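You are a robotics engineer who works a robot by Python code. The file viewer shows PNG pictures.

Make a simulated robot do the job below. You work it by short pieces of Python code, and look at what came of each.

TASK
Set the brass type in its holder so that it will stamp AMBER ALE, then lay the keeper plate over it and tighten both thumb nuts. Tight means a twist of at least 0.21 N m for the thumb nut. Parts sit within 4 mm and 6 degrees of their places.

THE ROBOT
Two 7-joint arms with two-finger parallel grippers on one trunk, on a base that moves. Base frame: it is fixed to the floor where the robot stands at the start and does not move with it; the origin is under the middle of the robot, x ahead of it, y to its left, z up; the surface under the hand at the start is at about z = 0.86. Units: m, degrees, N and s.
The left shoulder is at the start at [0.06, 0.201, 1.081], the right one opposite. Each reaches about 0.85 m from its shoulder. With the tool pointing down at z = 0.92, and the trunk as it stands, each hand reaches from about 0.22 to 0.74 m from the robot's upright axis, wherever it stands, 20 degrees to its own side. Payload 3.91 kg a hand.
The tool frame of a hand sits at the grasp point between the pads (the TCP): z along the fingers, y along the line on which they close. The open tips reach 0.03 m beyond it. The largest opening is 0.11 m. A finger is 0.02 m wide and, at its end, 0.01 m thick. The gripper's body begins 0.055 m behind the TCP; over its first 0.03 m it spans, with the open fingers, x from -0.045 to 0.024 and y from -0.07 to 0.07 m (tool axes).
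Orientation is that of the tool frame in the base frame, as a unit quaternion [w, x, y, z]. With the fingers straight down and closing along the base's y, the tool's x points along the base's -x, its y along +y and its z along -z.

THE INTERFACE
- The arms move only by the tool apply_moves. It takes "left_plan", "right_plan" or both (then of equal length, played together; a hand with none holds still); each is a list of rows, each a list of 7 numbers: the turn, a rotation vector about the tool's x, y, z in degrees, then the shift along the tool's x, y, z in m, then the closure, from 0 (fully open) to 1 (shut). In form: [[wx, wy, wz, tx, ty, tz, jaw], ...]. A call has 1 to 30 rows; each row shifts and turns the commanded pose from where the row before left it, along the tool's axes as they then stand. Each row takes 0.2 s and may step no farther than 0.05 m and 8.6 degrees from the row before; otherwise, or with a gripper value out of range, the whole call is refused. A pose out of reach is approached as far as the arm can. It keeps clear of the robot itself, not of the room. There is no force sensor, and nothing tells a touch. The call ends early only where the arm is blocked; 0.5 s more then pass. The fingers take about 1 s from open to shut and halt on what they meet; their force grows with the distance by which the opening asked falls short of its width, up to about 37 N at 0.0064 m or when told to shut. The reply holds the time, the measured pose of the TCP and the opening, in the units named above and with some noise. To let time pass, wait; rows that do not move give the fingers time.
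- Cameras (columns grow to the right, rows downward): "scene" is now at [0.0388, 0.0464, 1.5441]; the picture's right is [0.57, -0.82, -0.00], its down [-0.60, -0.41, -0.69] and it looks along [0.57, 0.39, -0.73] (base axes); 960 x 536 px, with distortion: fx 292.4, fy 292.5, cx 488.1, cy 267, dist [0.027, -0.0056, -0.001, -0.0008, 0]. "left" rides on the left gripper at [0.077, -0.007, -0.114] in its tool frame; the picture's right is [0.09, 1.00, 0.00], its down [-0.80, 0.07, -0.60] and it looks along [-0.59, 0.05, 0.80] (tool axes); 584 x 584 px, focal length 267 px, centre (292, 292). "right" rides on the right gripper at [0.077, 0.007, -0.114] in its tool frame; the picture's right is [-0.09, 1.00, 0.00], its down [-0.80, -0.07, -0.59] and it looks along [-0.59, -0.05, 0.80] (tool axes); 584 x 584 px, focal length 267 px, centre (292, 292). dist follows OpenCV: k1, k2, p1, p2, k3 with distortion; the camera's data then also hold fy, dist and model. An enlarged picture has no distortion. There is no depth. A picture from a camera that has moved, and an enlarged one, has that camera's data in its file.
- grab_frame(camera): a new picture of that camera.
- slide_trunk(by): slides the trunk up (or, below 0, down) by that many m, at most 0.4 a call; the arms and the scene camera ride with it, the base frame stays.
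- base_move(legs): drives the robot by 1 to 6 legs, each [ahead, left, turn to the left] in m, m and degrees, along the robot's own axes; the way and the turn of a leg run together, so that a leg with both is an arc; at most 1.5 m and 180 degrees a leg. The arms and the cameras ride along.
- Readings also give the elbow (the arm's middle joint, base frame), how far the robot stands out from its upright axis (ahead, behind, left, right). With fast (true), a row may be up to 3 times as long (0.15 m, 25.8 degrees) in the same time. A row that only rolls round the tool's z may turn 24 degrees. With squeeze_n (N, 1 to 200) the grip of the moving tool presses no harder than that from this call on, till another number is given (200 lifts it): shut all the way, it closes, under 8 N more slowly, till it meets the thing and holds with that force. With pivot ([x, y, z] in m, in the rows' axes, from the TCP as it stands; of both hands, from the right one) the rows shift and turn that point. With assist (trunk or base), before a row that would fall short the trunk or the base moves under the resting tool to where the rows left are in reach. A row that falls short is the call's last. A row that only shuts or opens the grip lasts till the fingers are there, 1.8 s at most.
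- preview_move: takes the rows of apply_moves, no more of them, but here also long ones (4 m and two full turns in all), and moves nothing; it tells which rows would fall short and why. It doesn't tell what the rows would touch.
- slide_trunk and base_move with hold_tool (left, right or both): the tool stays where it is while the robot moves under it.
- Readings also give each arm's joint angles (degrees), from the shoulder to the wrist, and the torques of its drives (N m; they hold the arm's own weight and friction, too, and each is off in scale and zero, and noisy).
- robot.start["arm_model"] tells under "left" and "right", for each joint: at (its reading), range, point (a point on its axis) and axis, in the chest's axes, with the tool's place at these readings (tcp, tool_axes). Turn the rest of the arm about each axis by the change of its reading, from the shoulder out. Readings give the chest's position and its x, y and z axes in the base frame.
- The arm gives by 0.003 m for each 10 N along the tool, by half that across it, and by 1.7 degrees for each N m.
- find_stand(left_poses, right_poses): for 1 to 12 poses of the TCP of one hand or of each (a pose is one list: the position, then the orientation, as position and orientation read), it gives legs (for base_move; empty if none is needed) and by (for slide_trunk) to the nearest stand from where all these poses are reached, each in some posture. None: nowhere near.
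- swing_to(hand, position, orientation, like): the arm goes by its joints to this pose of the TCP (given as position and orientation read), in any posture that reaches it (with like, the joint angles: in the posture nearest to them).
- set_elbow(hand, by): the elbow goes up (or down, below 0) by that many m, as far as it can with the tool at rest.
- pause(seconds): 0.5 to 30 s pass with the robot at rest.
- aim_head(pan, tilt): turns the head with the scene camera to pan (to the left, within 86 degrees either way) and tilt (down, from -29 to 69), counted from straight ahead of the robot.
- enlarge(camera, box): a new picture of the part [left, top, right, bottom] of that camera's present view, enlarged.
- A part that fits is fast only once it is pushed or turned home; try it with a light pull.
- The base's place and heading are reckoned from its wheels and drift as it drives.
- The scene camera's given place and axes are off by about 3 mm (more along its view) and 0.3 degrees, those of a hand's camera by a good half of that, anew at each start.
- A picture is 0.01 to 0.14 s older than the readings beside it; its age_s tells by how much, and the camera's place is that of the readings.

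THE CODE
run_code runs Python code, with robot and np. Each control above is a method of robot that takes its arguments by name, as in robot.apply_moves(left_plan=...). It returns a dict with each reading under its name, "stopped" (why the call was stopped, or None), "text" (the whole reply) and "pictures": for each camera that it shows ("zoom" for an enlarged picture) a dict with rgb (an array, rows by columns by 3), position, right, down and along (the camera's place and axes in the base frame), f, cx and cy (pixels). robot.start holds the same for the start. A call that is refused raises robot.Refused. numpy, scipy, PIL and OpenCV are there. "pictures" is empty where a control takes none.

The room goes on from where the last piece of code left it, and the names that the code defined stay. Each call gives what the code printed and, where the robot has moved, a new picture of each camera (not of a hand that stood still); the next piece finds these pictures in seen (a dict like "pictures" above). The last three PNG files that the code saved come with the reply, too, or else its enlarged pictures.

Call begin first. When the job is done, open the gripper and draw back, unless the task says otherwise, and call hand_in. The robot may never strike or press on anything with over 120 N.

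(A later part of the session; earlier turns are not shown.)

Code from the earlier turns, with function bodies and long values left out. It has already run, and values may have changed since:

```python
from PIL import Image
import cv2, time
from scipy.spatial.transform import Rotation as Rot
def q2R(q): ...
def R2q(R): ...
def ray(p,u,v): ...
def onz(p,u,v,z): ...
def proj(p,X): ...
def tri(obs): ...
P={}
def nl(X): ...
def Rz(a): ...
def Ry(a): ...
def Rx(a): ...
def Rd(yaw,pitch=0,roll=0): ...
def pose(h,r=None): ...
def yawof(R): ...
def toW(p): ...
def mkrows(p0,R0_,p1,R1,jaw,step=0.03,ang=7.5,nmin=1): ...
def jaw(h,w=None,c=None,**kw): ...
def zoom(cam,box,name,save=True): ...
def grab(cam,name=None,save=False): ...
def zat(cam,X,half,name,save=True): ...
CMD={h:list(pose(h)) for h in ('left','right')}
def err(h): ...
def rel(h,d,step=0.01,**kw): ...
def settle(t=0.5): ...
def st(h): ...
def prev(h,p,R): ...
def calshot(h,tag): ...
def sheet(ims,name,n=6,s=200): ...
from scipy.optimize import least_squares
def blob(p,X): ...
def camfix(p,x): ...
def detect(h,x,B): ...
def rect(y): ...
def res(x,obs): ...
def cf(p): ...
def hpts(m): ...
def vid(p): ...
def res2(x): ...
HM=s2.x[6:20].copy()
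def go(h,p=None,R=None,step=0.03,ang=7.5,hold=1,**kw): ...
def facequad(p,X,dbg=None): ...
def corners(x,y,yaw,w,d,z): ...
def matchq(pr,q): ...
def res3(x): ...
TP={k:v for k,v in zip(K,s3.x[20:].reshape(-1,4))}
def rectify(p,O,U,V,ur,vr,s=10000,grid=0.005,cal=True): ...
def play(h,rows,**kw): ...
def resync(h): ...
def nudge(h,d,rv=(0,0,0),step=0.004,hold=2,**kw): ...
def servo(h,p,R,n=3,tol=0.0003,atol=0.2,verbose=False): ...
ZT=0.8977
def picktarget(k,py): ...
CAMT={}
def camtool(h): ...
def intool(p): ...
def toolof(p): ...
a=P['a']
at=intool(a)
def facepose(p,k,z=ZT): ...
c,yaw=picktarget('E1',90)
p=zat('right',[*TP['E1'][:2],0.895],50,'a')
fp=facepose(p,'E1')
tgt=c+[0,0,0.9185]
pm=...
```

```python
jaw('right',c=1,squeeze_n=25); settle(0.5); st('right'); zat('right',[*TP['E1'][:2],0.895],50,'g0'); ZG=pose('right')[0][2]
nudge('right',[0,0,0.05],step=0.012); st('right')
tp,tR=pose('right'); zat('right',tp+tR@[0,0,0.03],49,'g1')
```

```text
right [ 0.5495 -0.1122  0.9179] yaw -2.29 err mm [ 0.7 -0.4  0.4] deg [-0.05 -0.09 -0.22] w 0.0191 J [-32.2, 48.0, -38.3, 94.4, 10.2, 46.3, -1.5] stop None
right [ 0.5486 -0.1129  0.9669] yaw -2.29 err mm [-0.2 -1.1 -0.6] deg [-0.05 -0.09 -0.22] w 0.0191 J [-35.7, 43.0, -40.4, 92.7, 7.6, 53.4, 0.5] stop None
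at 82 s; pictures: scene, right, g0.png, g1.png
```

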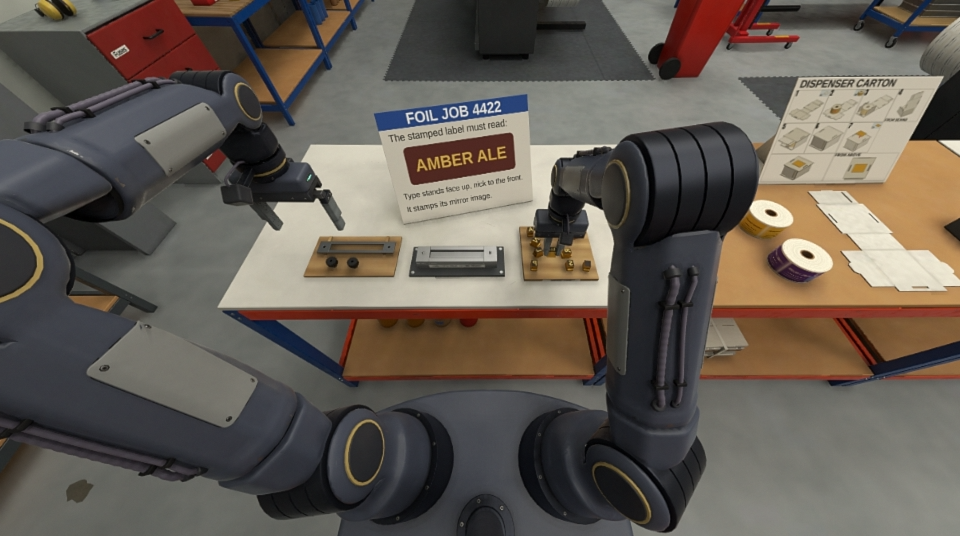

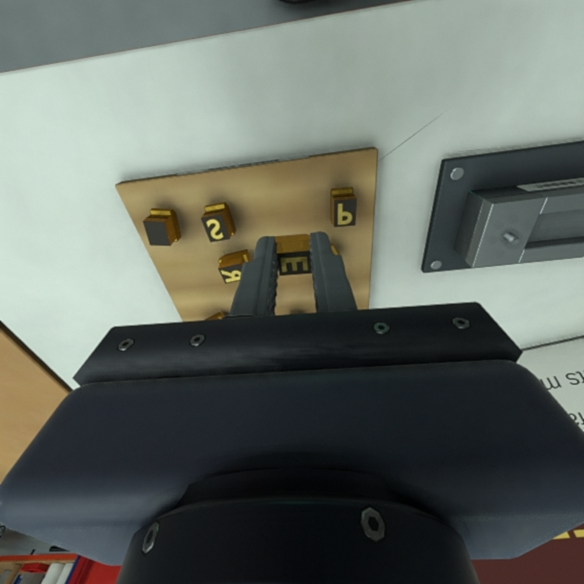

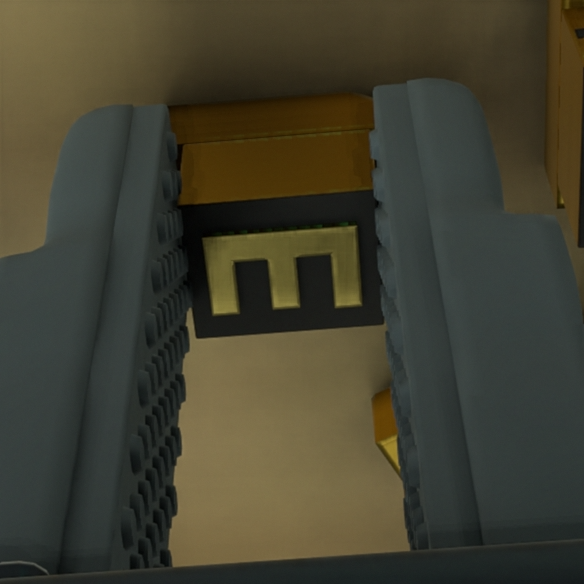

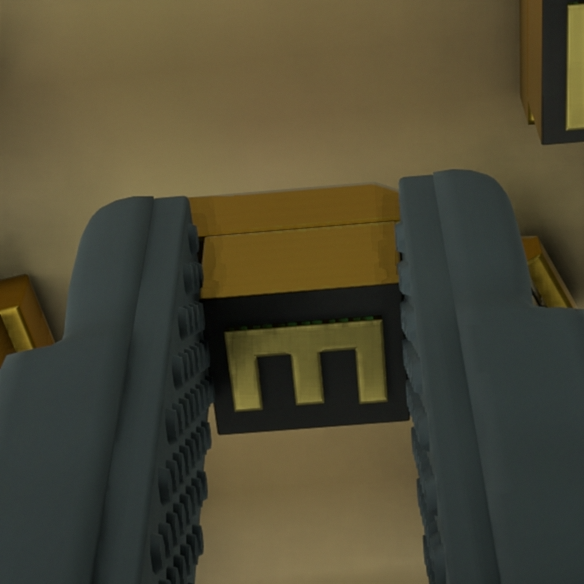

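```python
from scipy.ndimage import map_coordinates, gaussian_filter1d
def edgefit(pics,segfn,x0,sig,radii=(1.5,0.8,0.4,0.3),n=24,name=None,noise=0.08,xp=None,thr=0.012):
    """pics: calibrated pictures; segfn(x)->list of (A,B,pol); radii in mm"""
    x=np.array(x0,float); sig=np.array(sig,float); xp=x.copy() if xp is None else np.array(xp,float)
    ims=[cv2.GaussianBlur(np.sqrt(p['rgb'].astype(np.float32)/255),(0,0),0.8) for p in pics]
    ts=(np.arange(n)+0.5)/n
    def samp(x):
        sg=segfn(x); A=np.array([s_[0] for s_ in sg]);B=np.array([s_[1] for s_ in sg])
        return (A[:,None]+(B-A)[:,None]*ts[None,:,None]).reshape(-1,3),np.repeat(B-A,n,0),[s_[2] if len(s_)>2 else None for s_ in sg]
    for rad in radii:
        X,Dv,pol=samp(x); obs=[]
        for p,im in zip(pics,ims):
            uv=proj(p,X); dep=(X-p['position'])@p['along']; t=proj(p,X+Dv*1e-3)-uv; t/=np.linalg.norm(t,axis=1)[:,None]+1e-12; nn=np.c_[t[:,1],-t[:,0]]
            mm=p['f']/dep/1000; H,W=im.shape[:2]; I=[];Q=[]
            for i in range(len(X)):
                r_=max(rad*mm[i],2.5)
                if dep[i]<=0 or not(r_+4<uv[i,0]<W-r_-4 and r_+4<uv[i,1]<H-r_-4): continue
                s_=np.arange(-r_-1,r_+1.01,0.5); pts=uv[i]-0.5+s_[:,None,None]*nn[i]+np.array([-3,-1.5,0,1.5,3])[None,:,None]*t[i]
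                pr=cv2.remap(im,pts[...,0].astype(np.float32),pts[...,1].astype(np.float32),cv2.INTER_LINEAR).mean(1)
                g_=np.gradient(gaussian_filter1d(pr,1.2,axis=0,mode='nearest'),0.5,axis=0); pl=pol[i//n]
                if pl is None: gm=np.linalg.norm(g_,axis=1)
                else:
                    sgn=np.sign((proj(p,X[i]+np.array(pl)*1e-4)-uv[i])@nn[i]); gm=np.maximum(sgn*g_.sum(1),0)/1.73
                j=np.argmax((gm*np.exp(-0.3*(s_/r_)**2))[1:-1])+1
                if gm[j]<thr or gm[j]<gm[j-1] or gm[j]<gm[j+1]: continue
                den=gm[j-1]-2*gm[j]+gm[j+1]; o=s_[j]+(0.25*(gm[j-1]-gm[j+1])/den if den<0 else 0)
                I.append(i);Q.append(uv[i]+o*nn[i])
            I=np.array(I,int); obs.append((p,I,np.array(Q).reshape(-1,2),nn[I],mm[I]))
        def f(y):
            X=samp(xp+y*sig)[0]; r_=np.concatenate([((proj(p,X[I])-Q)*N).sum(1)/m for p,I,Q,N,m in obs])/noise
            sc=max(1.0,rad*0.3/noise); r_=np.sign(r_)*sc*np.sqrt(np.log1p((r_/sc)**2))
            return np.r_[r_/2.5,y]
        so=least_squares(f,(x-xp)/sig,diff_step=None,jac='3-point'); x=xp+so.x*sig
    X=samp(x)[0]; rs=[((proj(p,X[I])-Q)*N).sum(1)/m for p,I,Q,N,m in obs]
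    allI=np.concatenate([o[1] for o in obs])//n; allr=np.concatenate(rs)
    info={'n':len(allr),'mad':float(np.median(abs(allr))) if len(allr) else 9,'seg':{int(s_):(int((allI==s_).sum()),round(float(np.median(allr[allI==s_])),2)) for s_ in np.unique(allI)},'sd':np.sqrt(np.diag(np.linalg.inv(so.jac.T@so.jac)))*sig}
    if name:
        out=[]
        for p,I,Q,N,m in obs:
            im=(255*(p['rgb']/255.)**0.75).astype(np.uint8)
            for uv in proj(p,X):
                if np.all(np.abs(uv)<3000): cv2.circle(im,tuple(((uv-0.5)*16).astype(int)),20,(255,0,0),-1,cv2.LINE_AA,4)
            out.append(im)
        Image.fromarray(np.hstack(out)).save(name+'.png')
    return x,info
def heldT(x): return np.array(x[:3]),Rot.from_rotvec(np.radians(x[3:6])).as_matrix()
def heldsegs(x):
    t,R=heldT(x); w=0.0079; f=lambda *v:t+R@np.array(v)
    return [(f(w,-.008,0.0002),f(w,.008,0.0002),None),(f(-.0078,-.008,0),f(-.0078,.008,0),None),(f(w,-.007,0.024),f(w,.007,0.024),None),(f(w,-.008,0.014),f(w,.008,0.014),None),
            (f(-.0075,-.00975,0),f(-.003,-.00975,0),None),(f(-.0075,.00975,0),f(-.003,.00975,0),None)]
def heldfit(p,x0,name=None,sig=(0.002,0.0004,0.0005,0.3,3,0.4),radii=(1.8,1.0,0.4,0.3)):
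    return edgefit([intool(p)],heldsegs,x0,sig,radii=radii,name=name,thr=0.006)
x0=[-0.0043,-0.0003,ZG-ZT,0,0,0]
hx0,info=heldfit(P['g0'],x0,'f0'); print(hx0,info)
hx,info=heldfit(P['g1'],x0,'f1'); print(hx,info)
HC=np.array([HM[0],HM[1],0]); HY=HM[2]; ZH=0.9007
def slot(i): return HC+Rz(HY)@np.array([0,0.064-0.016*i,0])
go('right',slot(0)+[0,-0.02,0.985],Rd(90)); go('right',slot(0)+[0,-0.012,0.96],Rd(90+HY),step=0.01,hold=2); st('right')
tp,tR=pose('right'); zat('right',tp+tR@[0,0,0.05],80,'a')
```

```text
[-0.0056 -0.0003  0.0209  0.0254 -0.8377 -0.0865] {'n': 138, 'mad': 0.017588615798408903, 'seg': {0: (23, 0.04), 1: (24, -0.09), 2: (23, 0.01), 3: (24, 0.0), 4: (23, -0.01), 5: (21, -0.0)}, 'sd': array([0.0002, 0.    , 0.0003, 0.2873, 0.1755, 0.2685])}
[-0.0055 -0.0003  0.0208  0.0355 -0.9916 -0.1336] {'n': 134, 'mad': 0.025107959400578167, 'seg': {0: (22, 0.04), 1: (17, -0.13), 2: (24, 0.02), 3: (24, -0.02), 4: (24, -0.01), 5: (23, -0.03)}, 'sd': array([0.0002, 0.    , 0.0003, 0.2881, 0.1728, 0.2709])}
right [0.58   0.1857 0.96  ] yaw 89.77 err mm [ 1.1  0.9 -0. ] deg [ 0. -0.  0.] w 0.0191 J [-41.1, 67.8, -11.1, 54.3, -6.2, 70.2, -51.9] stop None
at 87 s; pictures: scene, right, f0.png, f1.png, a.png
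```

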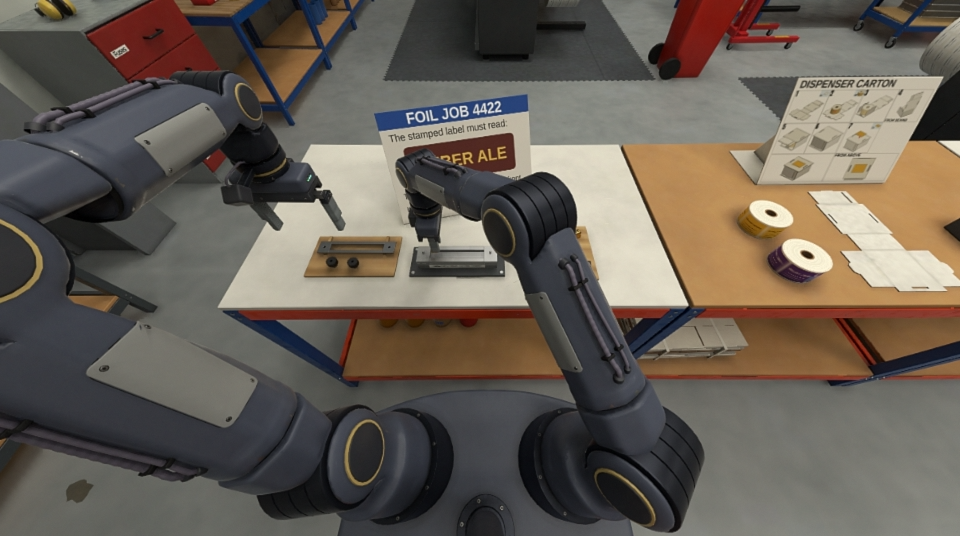

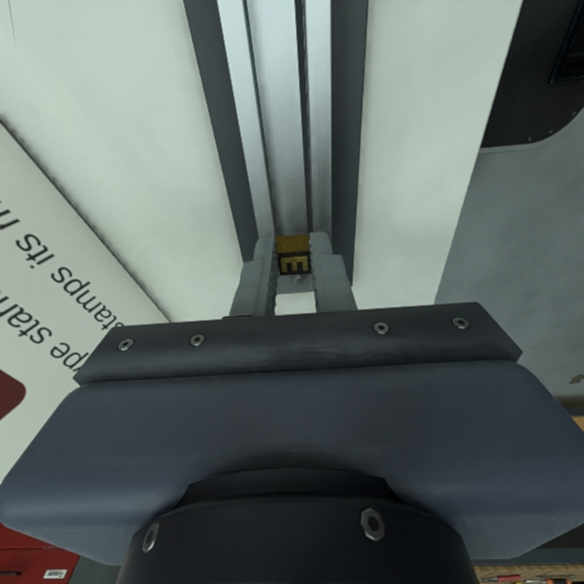

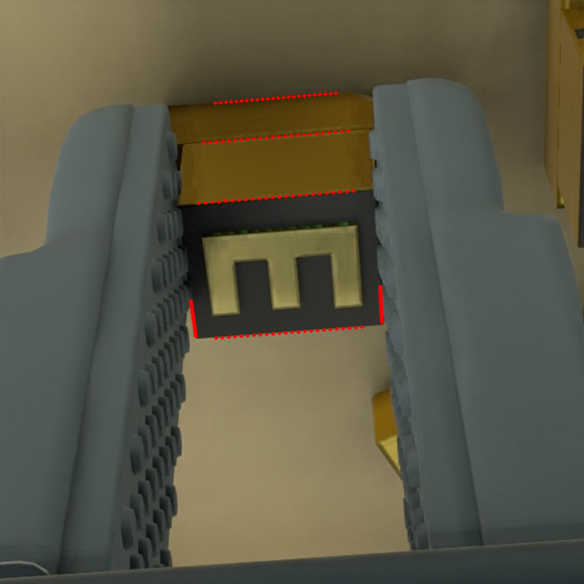

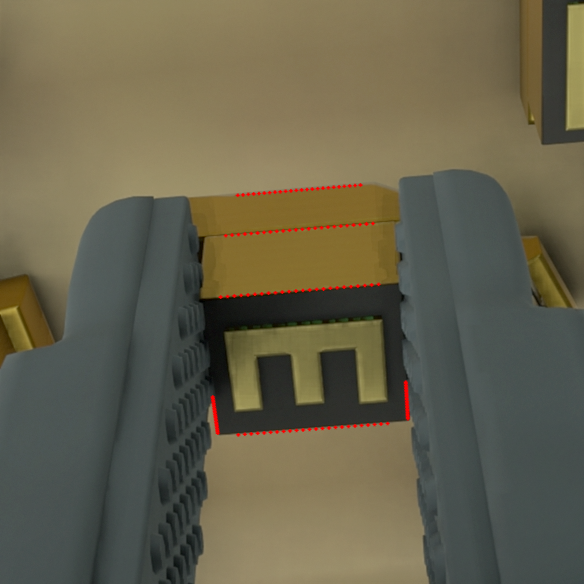

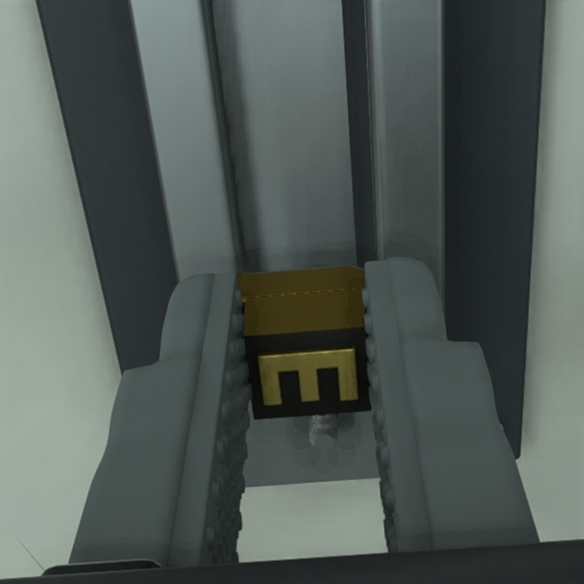

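```python
def hitbox(o,X,lo,hi):
    d=X-o; 
    with np.errstate(divide='ignore',invalid='ignore'):
        t1=(np.array(lo)-o)/d; t2=(np.array(hi)-o)/d
    tn=np.minimum(t1,t2).max(-1); tf=np.maximum(t1,t2).min(-1)
    return (tn<tf)&(tn<1)&(tf>0)
def visible(p,X,w,extra=()):
    tp,tR=toolof(p); Xt=(X-tp)@tR; o=intool(p)['position']; v=np.ones(len(X),bool); h=w/2
    boxes=[((-.012,h-.001,-.06),(.012,h+.013,.032)),((-.012,-h-.013,-.06),(.012,-h+.001,.032)),((-.013,h,-.06),(.013,h+.023,.014)),((-.013,-h-.023,-.06),(.013,-h,.014)),((-.05,-.08,-.1),(.026,.08,-.047))]+list(extra)
    for lo,hi in boxes: v&=~hitbox(o,Xt,lo,hi)
    return v
def holdT(x): return np.array([x[0],x[1],x[2]]),Rz(x[3])@Rx(x[4])@Ry(x[5])
KA,KB,CB=0.0256,0.1073,0.0729
def holder_local():
    L=[]
    ys=np.linspace(-KB+0.002,KB-0.002,15)
    for sx in (-1,1):
        for y0,y1 in zip(ys[:-1],ys[1:]): L.append(((sx*KA,y0,0),(sx*KA,y1,0),(-sx,0,0)))
    xs=np.linspace(-KA+0.002,KA-0.002,7)
    for sy in (-1,1):
        for x0,x1 in zip(xs[:-1],xs[1:]): L.append(((x0,sy*KB,0),(x1,sy*KB,0),None))
    return L
HX0=np.array([HM[0],HM[1],ZH,HY,0,0])
def holderfit(ps,extra=(),name=None,x0=None,w=0.02,radii=(2.5,1.2,0.5,0.4)):
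    x0=HX0 if x0 is None else x0
    t,R=holdT(x0); L=[s_ for s_ in holder_local() if visible(ps[0],np.array([t+R@s_[0],t+R@s_[1]]),w,extra).all()]
    def segs(x):
        t,R=holdT(x); return [(t+R@np.array(a),t+R@np.array(b),c) for a,b,c in L]
    x,info=edgefit([cf(p) for p in ps],segs,x0,[0.002,0.002,0.0007,0.5,0.15,0.15],radii=radii,n=8,name=name,thr=0.005)
    return x,info
def piecebox(hx): return [((hx[0]-0.009,-0.014,hx[2]-0.002),(hx[0]+0.009,0.014,hx[2]+0.025))]
def relpose(p,hx,Hx):
    tp,tR=toolof(p); t,R=heldT(hx); th_,Rh=holdT(Hx)
    bot=tp+tR@(t+R@np.array([0,0,0.024])); Rp=tR@R
    return Rh.T@(bot-th_),Rh.T@Rp
def look(hx,name='f0',py=90):
    tp,tR=pose('right'); g=grab('right'); p=zoom('right',[172,60,412,300],'lk',save=False)
    Hx,info=holderfit([p],piecebox(hx),name); b,Rp=relpose(p,hx,Hx)
    rv=np.degrees(Rot.from_matrix(Rp@Rd(py).T).as_rotvec())
    print('holder',(Hx-HX0)*[1000,1000,1000,1,1,1],'n',info['n'],'mad %.2f'%info['mad'],'| foot mm',(b*1000).round(2),'rot',rv.round(2))
    return b,rv,Hx
b,rv,Hx=look(hx)
```

```text
holder [-1.0765  0.0041  0.0997 -0.0433  0.0713 -0.    ] n 81 mad 0.03 | foot mm [ 0.73 57.24 14.74] rot [0.98 0.06 0.02]
at 87 s; pictures: f0.png
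```

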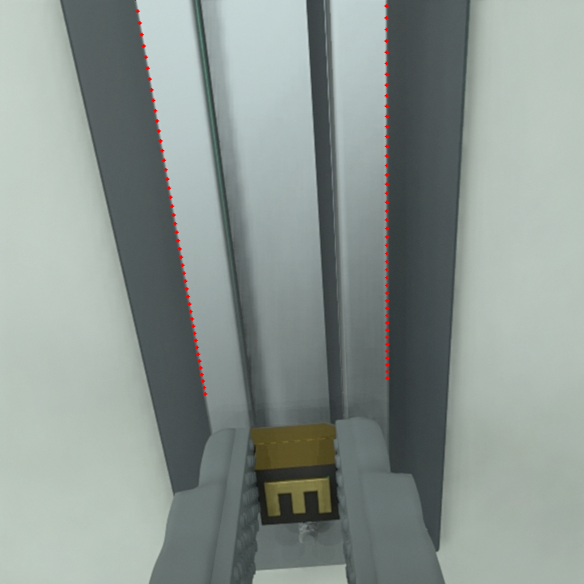

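```python
p=P['lk']; print(toolof(p),pose('right'))
for n in ['hg','ha','v1a','e0L','e1L','e4L','tg0','tg1','tg2','g0','g1','a','lk']:
    p=P[n]; tp,tR=p['tool']; print(n,tR.T@(p['position']-tp),tR.T@p['along'],tR.T@p['right'])
```

```text
(array([0.5783, 0.184 , 0.9604]), array([[-0.0066, -1.    , -0.0018],
       [-1.    ,  0.0066,  0.0011],
       [-0.0011,  0.0018, -1.    ]])) (array([0.58  , 0.1857, 0.96  ]), array([[-0.0039, -1.    ,  0.    ],
       [-1.    ,  0.0039,  0.    ],
       [ 0.    ,  0.    , -1.    ]]))
hg [ 0.0769  0.0051 -0.1147] [-0.5927 -0.051   0.8038] [-0.0886  0.9961 -0.0022]
ha [ 0.0769  0.0051 -0.1147] [-0.5927 -0.051   0.8038] [-0.0886  0.9961 -0.0022]
v1a [ 0.077   0.0071 -0.1153] [-0.5937 -0.0513  0.8031] [-0.086   0.9962  0.0001]
e0L [ 0.0766  0.0053 -0.1153] [-0.5911 -0.052   0.8049] [-0.0889  0.9961 -0.0009]
e1L [ 0.0774  0.0062 -0.1144] [-0.5946 -0.054   0.8023] [-0.0888  0.9961  0.0013]
e4L [ 0.0766  0.0067 -0.1147] [-0.5926 -0.0546  0.8036] [-0.0878  0.9962  0.003 ]
tg0 [ 0.0783  0.0061 -0.1122] [-0.5913 -0.0538  0.8047] [-0.0882  0.9961  0.0019]
tg1 [ 0.0761  0.0048 -0.1143] [-0.5918 -0.0517  0.8043] [-0.089   0.996  -0.0014]
tg2 [ 0.0772  0.0075 -0.1148] [-0.591  -0.0495  0.8052] [-0.0853  0.9963 -0.0013]
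g0 [ 0.0783  0.0054 -0.1136] [-0.5923 -0.0539  0.8039] [-0.0886  0.996   0.0015]
g1 [ 0.0769  0.0073 -0.1159] [-0.5916 -0.0535  0.8044] [-0.0875  0.9962  0.0021]
a [ 0.0789  0.0079 -0.115 ] [-0.5927 -0.0517  0.8038] [-0.0898  0.9959 -0.0021]
lk [ 0.0789  0.0079 -0.115 ] [-0.5927 -0.0517  0.8038] [-0.0898  0.9959 -0.0021]
at 87 s; pictures: none, as the robot has not moved
```

```python
def cpose(h): return toolof(grab(h))
import io,contextlib
for d in [(0,0,0),(-0.001,0,0),(-0.001,0,0),(0.001,0,0),(0.001,0,0),(0,0,0.005),(0,0,-0.005),(0,-0.001,0),(0,0.001,0),(0,0,-0.005),(0,0,-0.003)]:
    nudge('right',d)
    with contextlib.redirect_stdout(io.StringIO()): b,rv,Hx=look(hx,None)
    cp,cR=toolof(P['lk']); c0=CMD['right'][0]
    print(np.array(d)*1000,'read-cmd',((pose('right')[0]-c0)*1000).round(2),'cam-cmd',((cp-c0)*1000).round(2),'holder',((Hx-HX0)[:3]*1000).round(2),'foot',(b*1000).round(2),rv.round(2))
```

```text
[0 0 0] read-cmd [1.05 0.87 0.2 ] cam-cmd [-0.67 -0.8   0.57] holder [-1.04  0.   -0.  ] foot [ 0.63 57.19 15.03] [0.97 0.08 0.03]
[-1.  0.  0.] read-cmd [1.95 0.9  0.1 ] cam-cmd [ 0.32 -0.81  0.46] holder [-1.03  0.01 -0.09] foot [ 0.62 57.18 15.01] [0.97 0.08 0.03]
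[-1.  0.  0.] read-cmd [ 1.94  0.97 -0.7 ] cam-cmd [0.74 0.36 0.02] holder [-0.71  0.   -0.1 ] foot [-0.21 58.32 14.55] [ 0.91 -0.01  0.01]
[1. 0. 0.] read-cmd [2.18 1.35 0.4 ] cam-cmd [0.91 1.62 0.33] holder [-0.47 -0.    0.44] foot [ 0.69 59.54 14.33] [0.87 0.07 0.02]
[1. 0. 0.] read-cmd [ 2.36 -0.01 -0.6 ] cam-cmd [ 0.84 -0.44 -1.58] holder [-0.57  0.01 -1.5 ] foot [ 1.73 57.52 14.38] [0.93 0.01 0.03]
[0. 0. 5.] read-cmd [1.98 0.09 0.3 ] cam-cmd [ 1.1   1.98 -0.12] holder [-0.39  0.   -0.45] foot [ 1.84 59.92 19.78] [0.91 0.06 0.03]
[ 0.  0. -5.] read-cmd [ 1.32 -0.03 -0.1 ] cam-cmd [-0.68  0.15 -0.91] holder [-0.74  0.01 -1.09] foot [ 0.5  58.14 14.63] [ 0.99  0.03 -0.  ]
[ 0. -1.  0.] read-cmd [ 0.92 -0.48 -0.2 ] cam-cmd [-1.32 -0.31  0.5 ] holder [-1.5   0.    0.24] foot [ 0.49 56.7  14.7 ] [0.98 0.06 0.02]
[0. 1. 0.] read-cmd [ 0.68  0.66 -0.  ] cam-cmd [-0.83 -0.51 -0.65] holder [-1.06  0.01 -0.5 ] foot [ 0.56 57.4  14.29] [0.87 0.05 0.01]
[ 0.  0. -5.] read-cmd [1.73 0.68 0.6 ] cam-cmd [ 0.26  0.2  -1.19] holder [ 0.05  0.01 -0.7 ] foot [ 0.53 58.14  8.95] [0.92 0.05 0.03]
[ 0.  0. -3.] read-cmd [ 0.71  0.03 -0.8 ] cam-cmd [ 2.41 -1.23 -1.1 ] holder [ 1.08 -0.   -0.3 ] foot [ 1.56 56.73  5.65] [0.92 0.08 0.03]
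at 95 s; pictures: scene, right, 364_zoom.png, 367_zoom.png, 370_zoom.png
```

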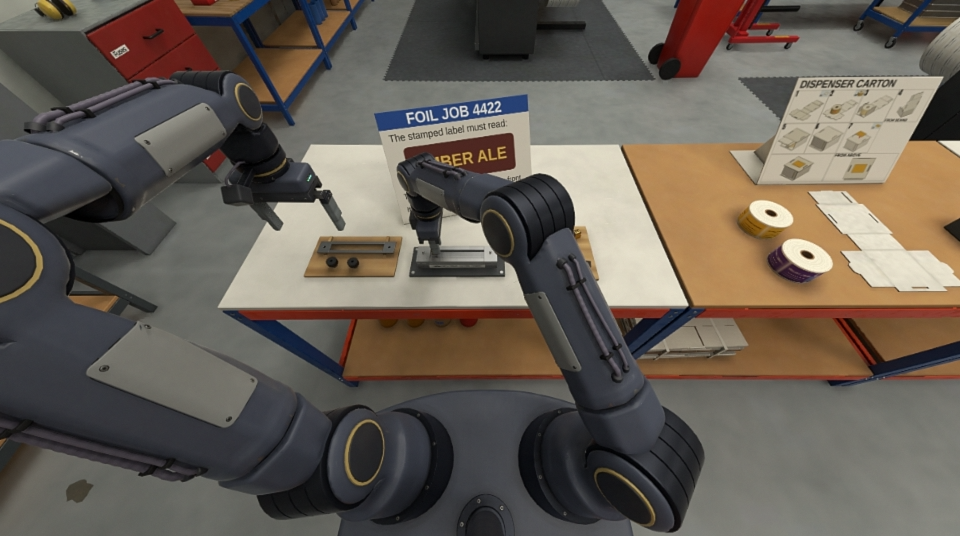

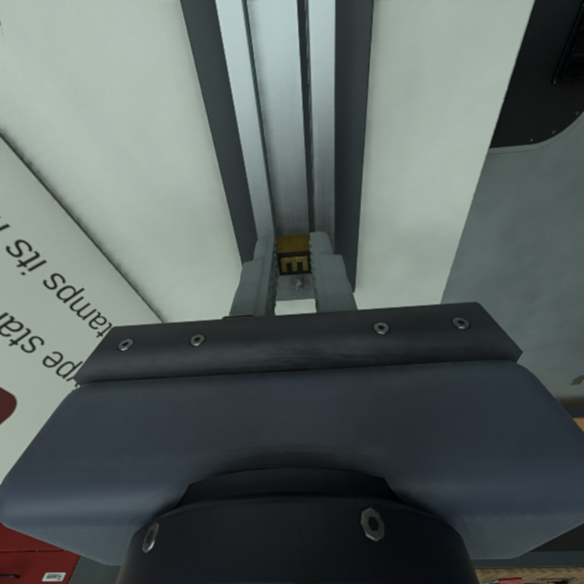

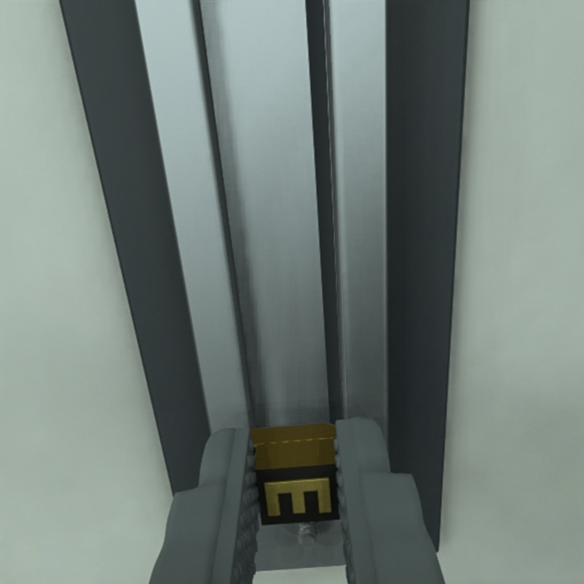

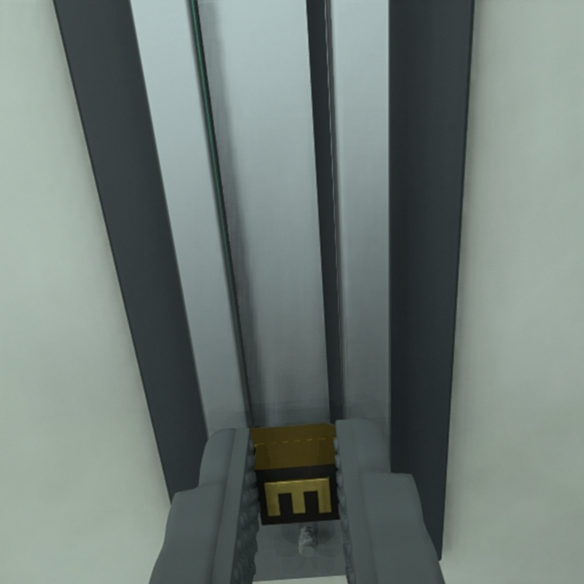

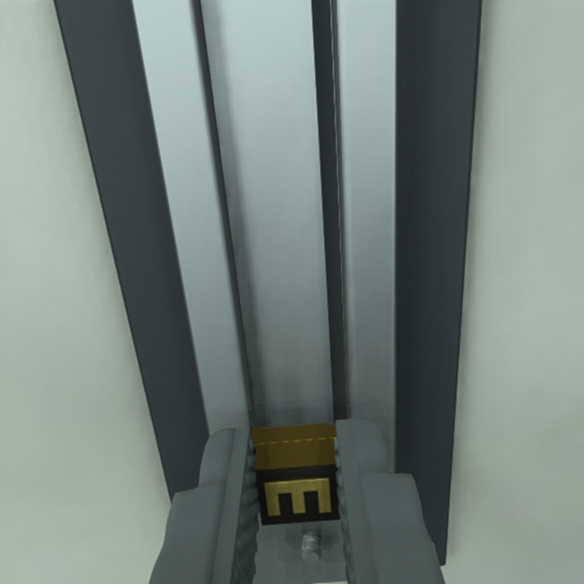

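```python
def holder_local():
    L=[]
    ys=np.linspace(-KB+0.002,KB-0.002,15)
    for sx in (-1,1):
        for y0,y1 in zip(ys[:-1],ys[1:]): L.append(((sx*KA,y0,0),(sx*KA,y1,0),(-sx,0,0)))
    xs=np.linspace(-0.024,0.024,9)
    for sy in (-1,1):
        for x0,x1 in zip(xs[:-1],xs[1:]): L.append(((x0,sy*KB,0),(x1,sy*KB,0),None))
    return L
def look(hx,name='f0',py=90,quiet=False,box=(132,0,452,320)):
    p=zoom('right',box,'lk',save=False)
    Hx,info=holderfit([p],piecebox(hx),name); b,Rp=relpose(p,hx,Hx)
    rv=np.degrees(Rot.from_matrix(Rp@Rd(py).T).as_rotvec())
    if not quiet: print('holder',((Hx-HX0)[:3]*1000).round(1),'n',info['n'],'mad %.2f'%info['mad'],'sd',(info['sd'][:3]*1000).round(2),'| foot mm',(b*1000).round(2),'rot',rv.round(2))
    return b,rv,Hx
def align(hx,tgt,py=90,n=5,tol=(0.4,1.0,0.8),rot=True):
    for i in range(n):
        b,rv,Hx=look(hx,py=py); d=np.array(tgt)/1000-b
        if np.all(np.abs(d)*1000<tol) and (not rot or np.abs(rv).max()<0.6): return b,rv
        nudge('right',Rz(HY)@d*(1 if i==0 else 0.8),-rv*(1 if i==0 else 0.7) if rot and np.abs(rv).max()>0.4 else (0,0,0))
    b,rv,Hx=look(hx,py=py); return b,rv
b,rv=align(hx,(-0.7,59.5,2.0))
```

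```text
holder [ 1.1 -0.  -0.1] n 107 mad 0.02 sd [0.03 2.   0.13] | foot mm [ 1.59 56.73  5.35] rot [0.86 0.08 0.02]
holder [ 0.1  0.  -0.2] n 100 mad 0.02 sd [0.03 2.   0.14] | foot mm [-0.35 59.92  2.19] rot [-0.06  0.13  0.  ]
at 96 s; pictures: scene, right, f0.png
```

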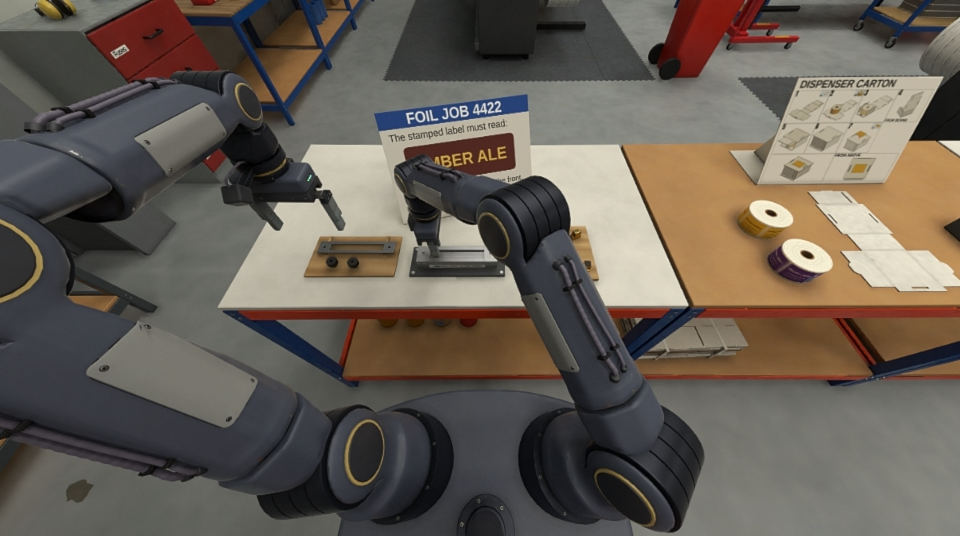

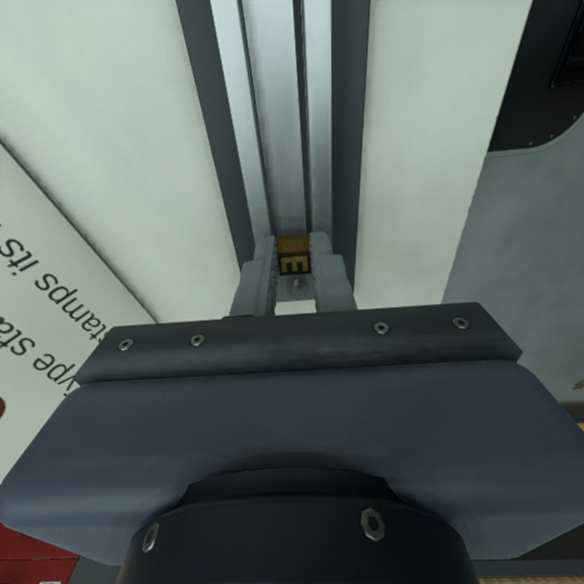

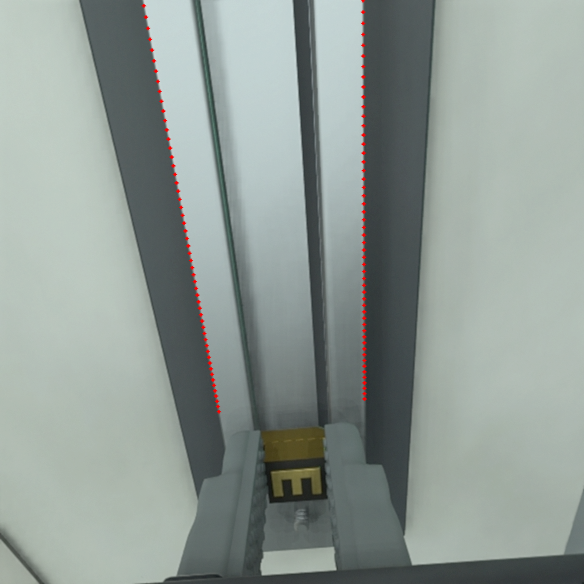

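```python
def visible(p,X,w,extra=()):
    tp,tR=toolof(p); Xt=(X-tp)@tR; o=intool(p)['position']; v=np.ones(len(X),bool); h=w/2
    boxes=[((-.012,h-.001,-.06),(.012,h+.013,.032)),((-.012,-h-.013,-.06),(.012,-h+.001,.032)),((-.013,h,-.06),(.013,h+.023,.014)),((-.013,-h-.023,-.06),(.013,-h,.014)),((-.05,-.08,-.1),(.025,.08,-.0535))]+list(extra)
    for lo,hi in boxes: v&=~hitbox(o,Xt,lo,hi)
    return v
b,rv,Hx=look(hx)
for dz in (-0.004,-0.003,-0.003):
    nudge('right',[0,0,dz],step=0.002); b,rv,Hx=look(hx); print(err('right')[0].round(1))
```

```text
holder [ 0.1  0.4 -0.2] n 127 mad 0.02 sd [0.03 0.24 0.14] | foot mm [-0.36 59.48  2.16] rot [-0.07  0.13  0.01]
holder [-0.4  0.  -1.1] n 98 mad 0.03 sd [0.03 2.   0.14] | foot mm [-0.89 61.59 -2.5 ] rot [0.01 0.06 0.01]
[1.4 1.6 0.1]
holder [-0.1  0.  -0.9] n 97 mad 0.02 sd [0.03 2.   0.13] | foot mm [ 0.   60.09 -4.76] rot [-0.06  0.2   0.01]
[ 2.5  0.4 -0.9]
holder [-0.8  0.  -0.8] n 97 mad 0.02 sd [0.03 2.   0.13] | foot mm [-0.27 60.77 -7.69] rot [0.03 0.12 0.02]
[ 1.9  1.7 -1.3]
at 99 s; pictures: scene, right, f0.png
```

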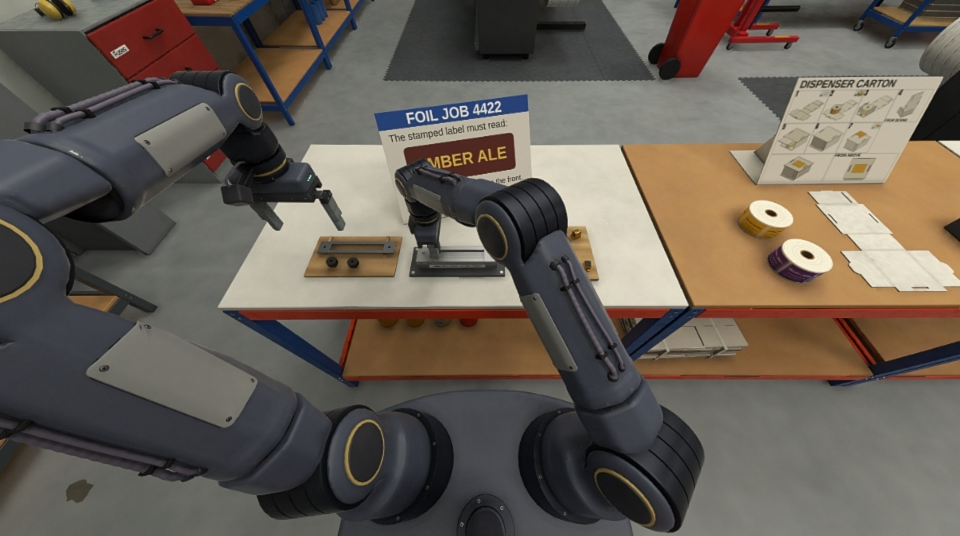

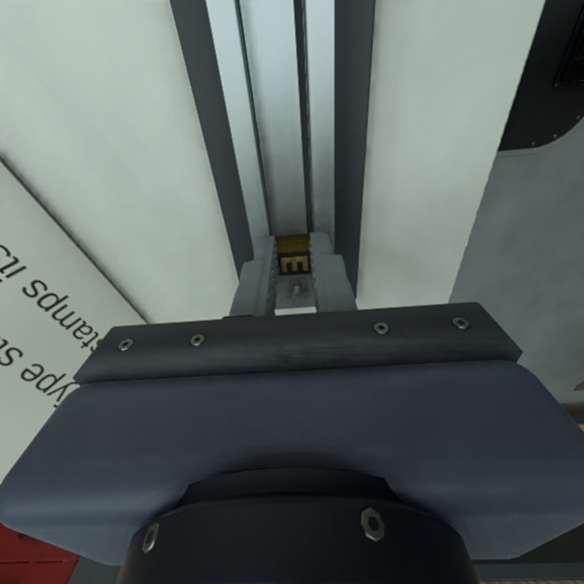

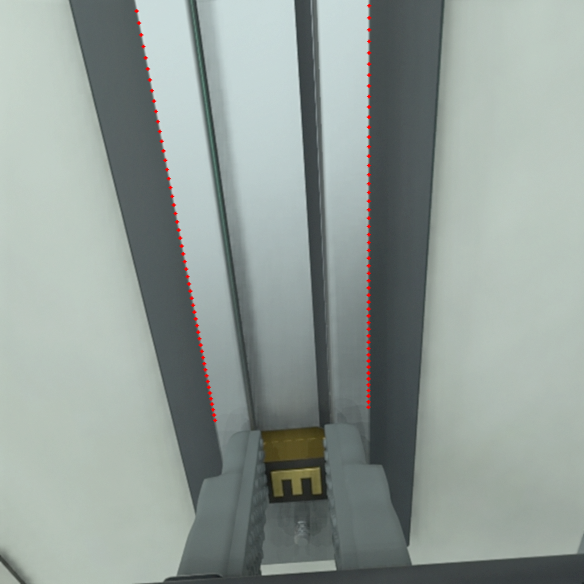

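```python
def visible(p,X,w,extra=()):
    tp,tR=toolof(p); Xt=(X-tp)@tR; o=intool(p)['position']; v=np.ones(len(X),bool); h=w/2
    boxes=[((-.012,h-.001,-.06),(.012,h+.013,.032)),((-.012,-h-.013,-.06),(.012,-h+.001,.032)),((-.013,h,-.06),(.013,h+.023,.014)),((-.013,-h-.023,-.06),(.013,-h,.014))]+list(extra)
    for lo,hi in boxes: v&=~hitbox(o,Xt,lo,hi)
    d=Xt-o; t,R=CAMT[p['cam']]; c=d@R; u=292+267.1*c[:,0]/c[:,2]; r=292+267.1*c[:,1]/c[:,2]
    sl=-0.064 if p['cam']=='right' else 0.064
    return v&(r<311.5+sl*(u-292))&(c[:,2]>0)
def rehold(hx,name='f1'):
    tp,tR=pose('right'); p=zoom('right',(244,205,342,303),'hd',save=False)
    x,info=heldfit(p,hx,name,sig=(0.001,0.0002,0.0004,0.3,2,0.3),radii=(1.0,0.5,0.3)); print('held',(x*[1000,1000,1000,1,1,1]).round(2),info['n'],round(info['mad'],2)); return x
b,rv,Hx=look(hx)
nudge('right',[0,0.002,-0.0015],step=0.002); b,rv,Hx=look(hx)
for i in range(3):
    l0=b[1]; nudge('right',[0,0.0013,0],step=0.002); b,rv,Hx=look(hx); print(err('right')[0].round(1)); h2=rehold(hx)
    if b[1]>0.0645: break
```

```text
holder [-0.8  0.5 -0.8] n 122 mad 0.02 sd [0.03 0.25 0.13] | foot mm [-0.27 60.34 -7.69] rot [0.03 0.11 0.02]
holder [ 0.1 -0.2  0.1] n 121 mad 0.01 sd [0.03 0.25 0.13] | foot mm [-0.27 61.34 -7.81] rot [0.03 0.12 0.03]
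holder [-0.1  0.1 -0.6] n 121 mad 0.02 sd [0.03 0.24 0.13] | foot mm [-0.27 62.32 -7.86] rot [0.05 0.16 0.03]
[ 2.3  0.9 -0.7]
held [-5.63 -0.33 20.99  0.04 -0.55 -0.13] 113 0.04
holder [-0.4 -0.4 -1.3] n 121 mad 0.02 sd [0.02 0.23 0.13] | foot mm [-0.22 63.56 -7.66] rot [-0.08 -0.03 -0.05]
[2.2 0.1 0.2]
held [-5.66 -0.35 21.04  0.04 -0.91 -0.11] 122 0.05
holder [ 0.8  0.4 -0.5] n 121 mad 0.02 sd [0.02 0.23 0.13] | foot mm [-0.2  64.94 -7.66] rot [-0.23  0.13 -0.06]
[ 3.4 -0.6 -0.2]
held [-5.56 -0.33 20.88  0.03 -0.27 -0.13] 117 0.02
at 102 s; pictures: scene, right, f0.png, f1.png
```

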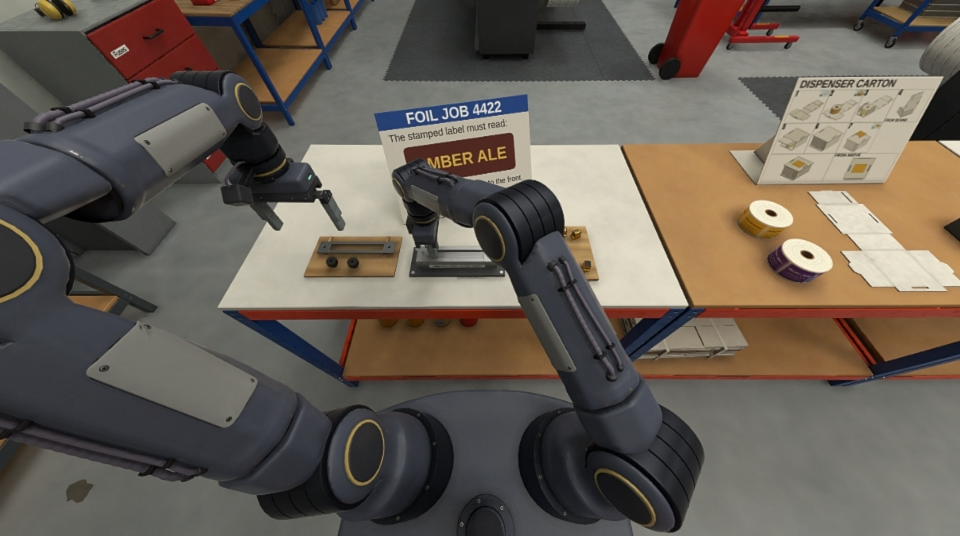

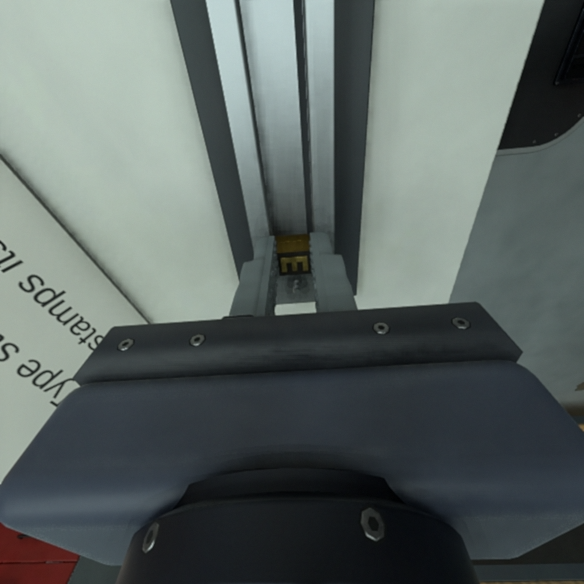

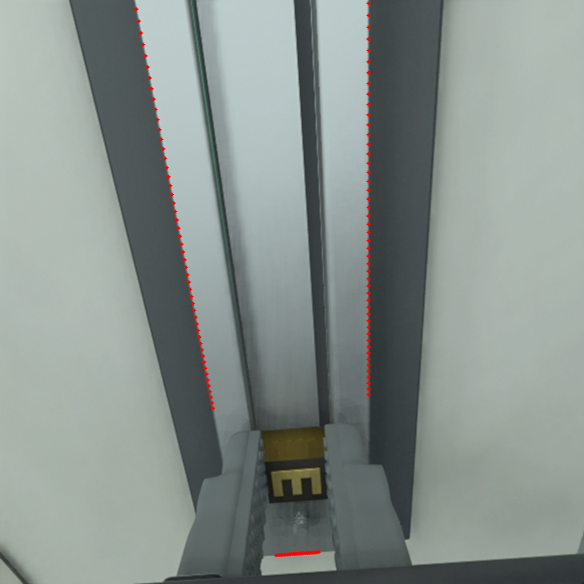

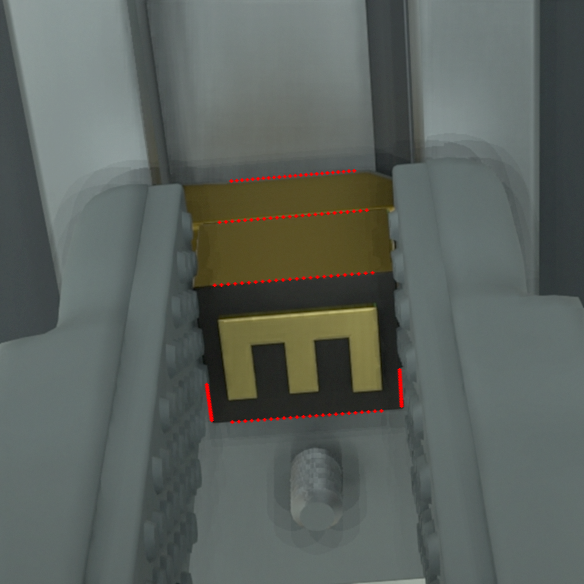

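```python
nudge('right',[0,0.0012,-0.001],step=0.002); b,rv,Hx=look(hx,None); h2=rehold(hx,None); print(err('right')[0].round(1))
nudge('right',[0,0.0,-0.001],step=0.002); b,rv,Hx=look(hx,None); h2=rehold(hx,'f0'); print(err('right')[0].round(1))
```

```text
holder [-0.4  0.7 -1.8] n 119 mad 0.02 sd [0.03 0.23 0.13] | foot mm [-0.11 64.66 -8.16] rot [-0.32  0.18 -0.04]
held [-5.6  -0.33 20.93  0.03 -0.42 -0.12] 123 0.03
[ 2.2 -1.1  0.9]
holder [-1.1  0.2 -0.7] n 118 mad 0.02 sd [0.03 0.23 0.13] | foot mm [-0.03 64.51 -8.93] rot [-0.17  0.17 -0.02]
held [-5.62 -0.33 20.97  0.03 -0.7  -0.12] 124 0.05
[ 3.3 -1.2  0.4]
at 103 s; pictures: scene, f0.png
```

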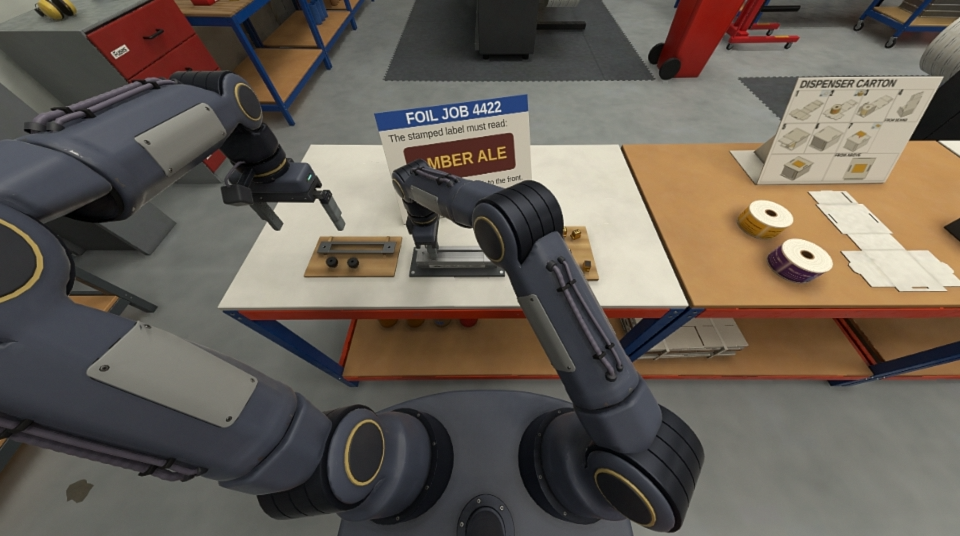

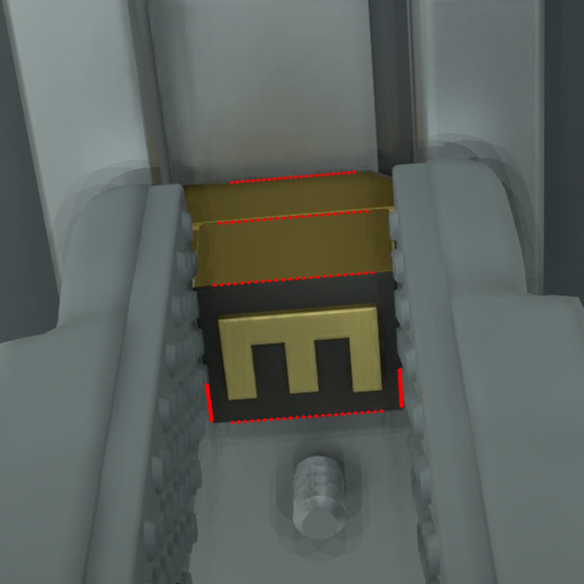

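```python
jaw('right',0.030); nudge('right',[0,-0.002,0.0],step=0.002,hold=0); nudge('right',[0,0,0.035],step=0.01); st('right')
def inspect(i,name='f1'):
    p=zat('right',slot(i)+[0,0,0.91],49,name)
    p2=zoom('right',(132,0,452,320),'lk',save=False); Hx,info=holderfit([p2],[],None,w=0.03); t,R=holdT(Hx)
    c=t+R@np.array([0,0.065-0.016*i,0.0143]); q=facequad(p,c)
    if q is None: print('no face'); return
    q=matchq(proj(cf(p),corners(c[0],c[1],HY,0.0156,0.0195,c[2])),q)
    so=least_squares(lambda x:(proj(cf(p),corners(x[0],x[1],x[2],0.0156,0.0195,x[3]))-q).ravel(),[c[0],c[1],HY,c[2]],x_scale=[1e-3,1e-3,1,1e-3])
    x=so.x; print('set piece',i,(R.T@(np.array([x[0],x[1],x[3]])-t)*1000).round(2),'yaw %.2f'%(x[2]-Hx[3]),'res',np.abs(so.fun).max().round(1),'sd',(info['sd'][:3]*1000).round(2))
inspect(0)
```

```text
right [0.5802 0.1948 0.9699] yaw 89.61 err mm [ 3.5  2.2 -0.2] deg [ 0.31  0.24 -0.14] w 0.03 J [-42.7, 69.0, -12.9, 51.0, -4.6, 73.3, -51.8] stop None
no face
at 106 s; pictures: scene, right, f1.png
```

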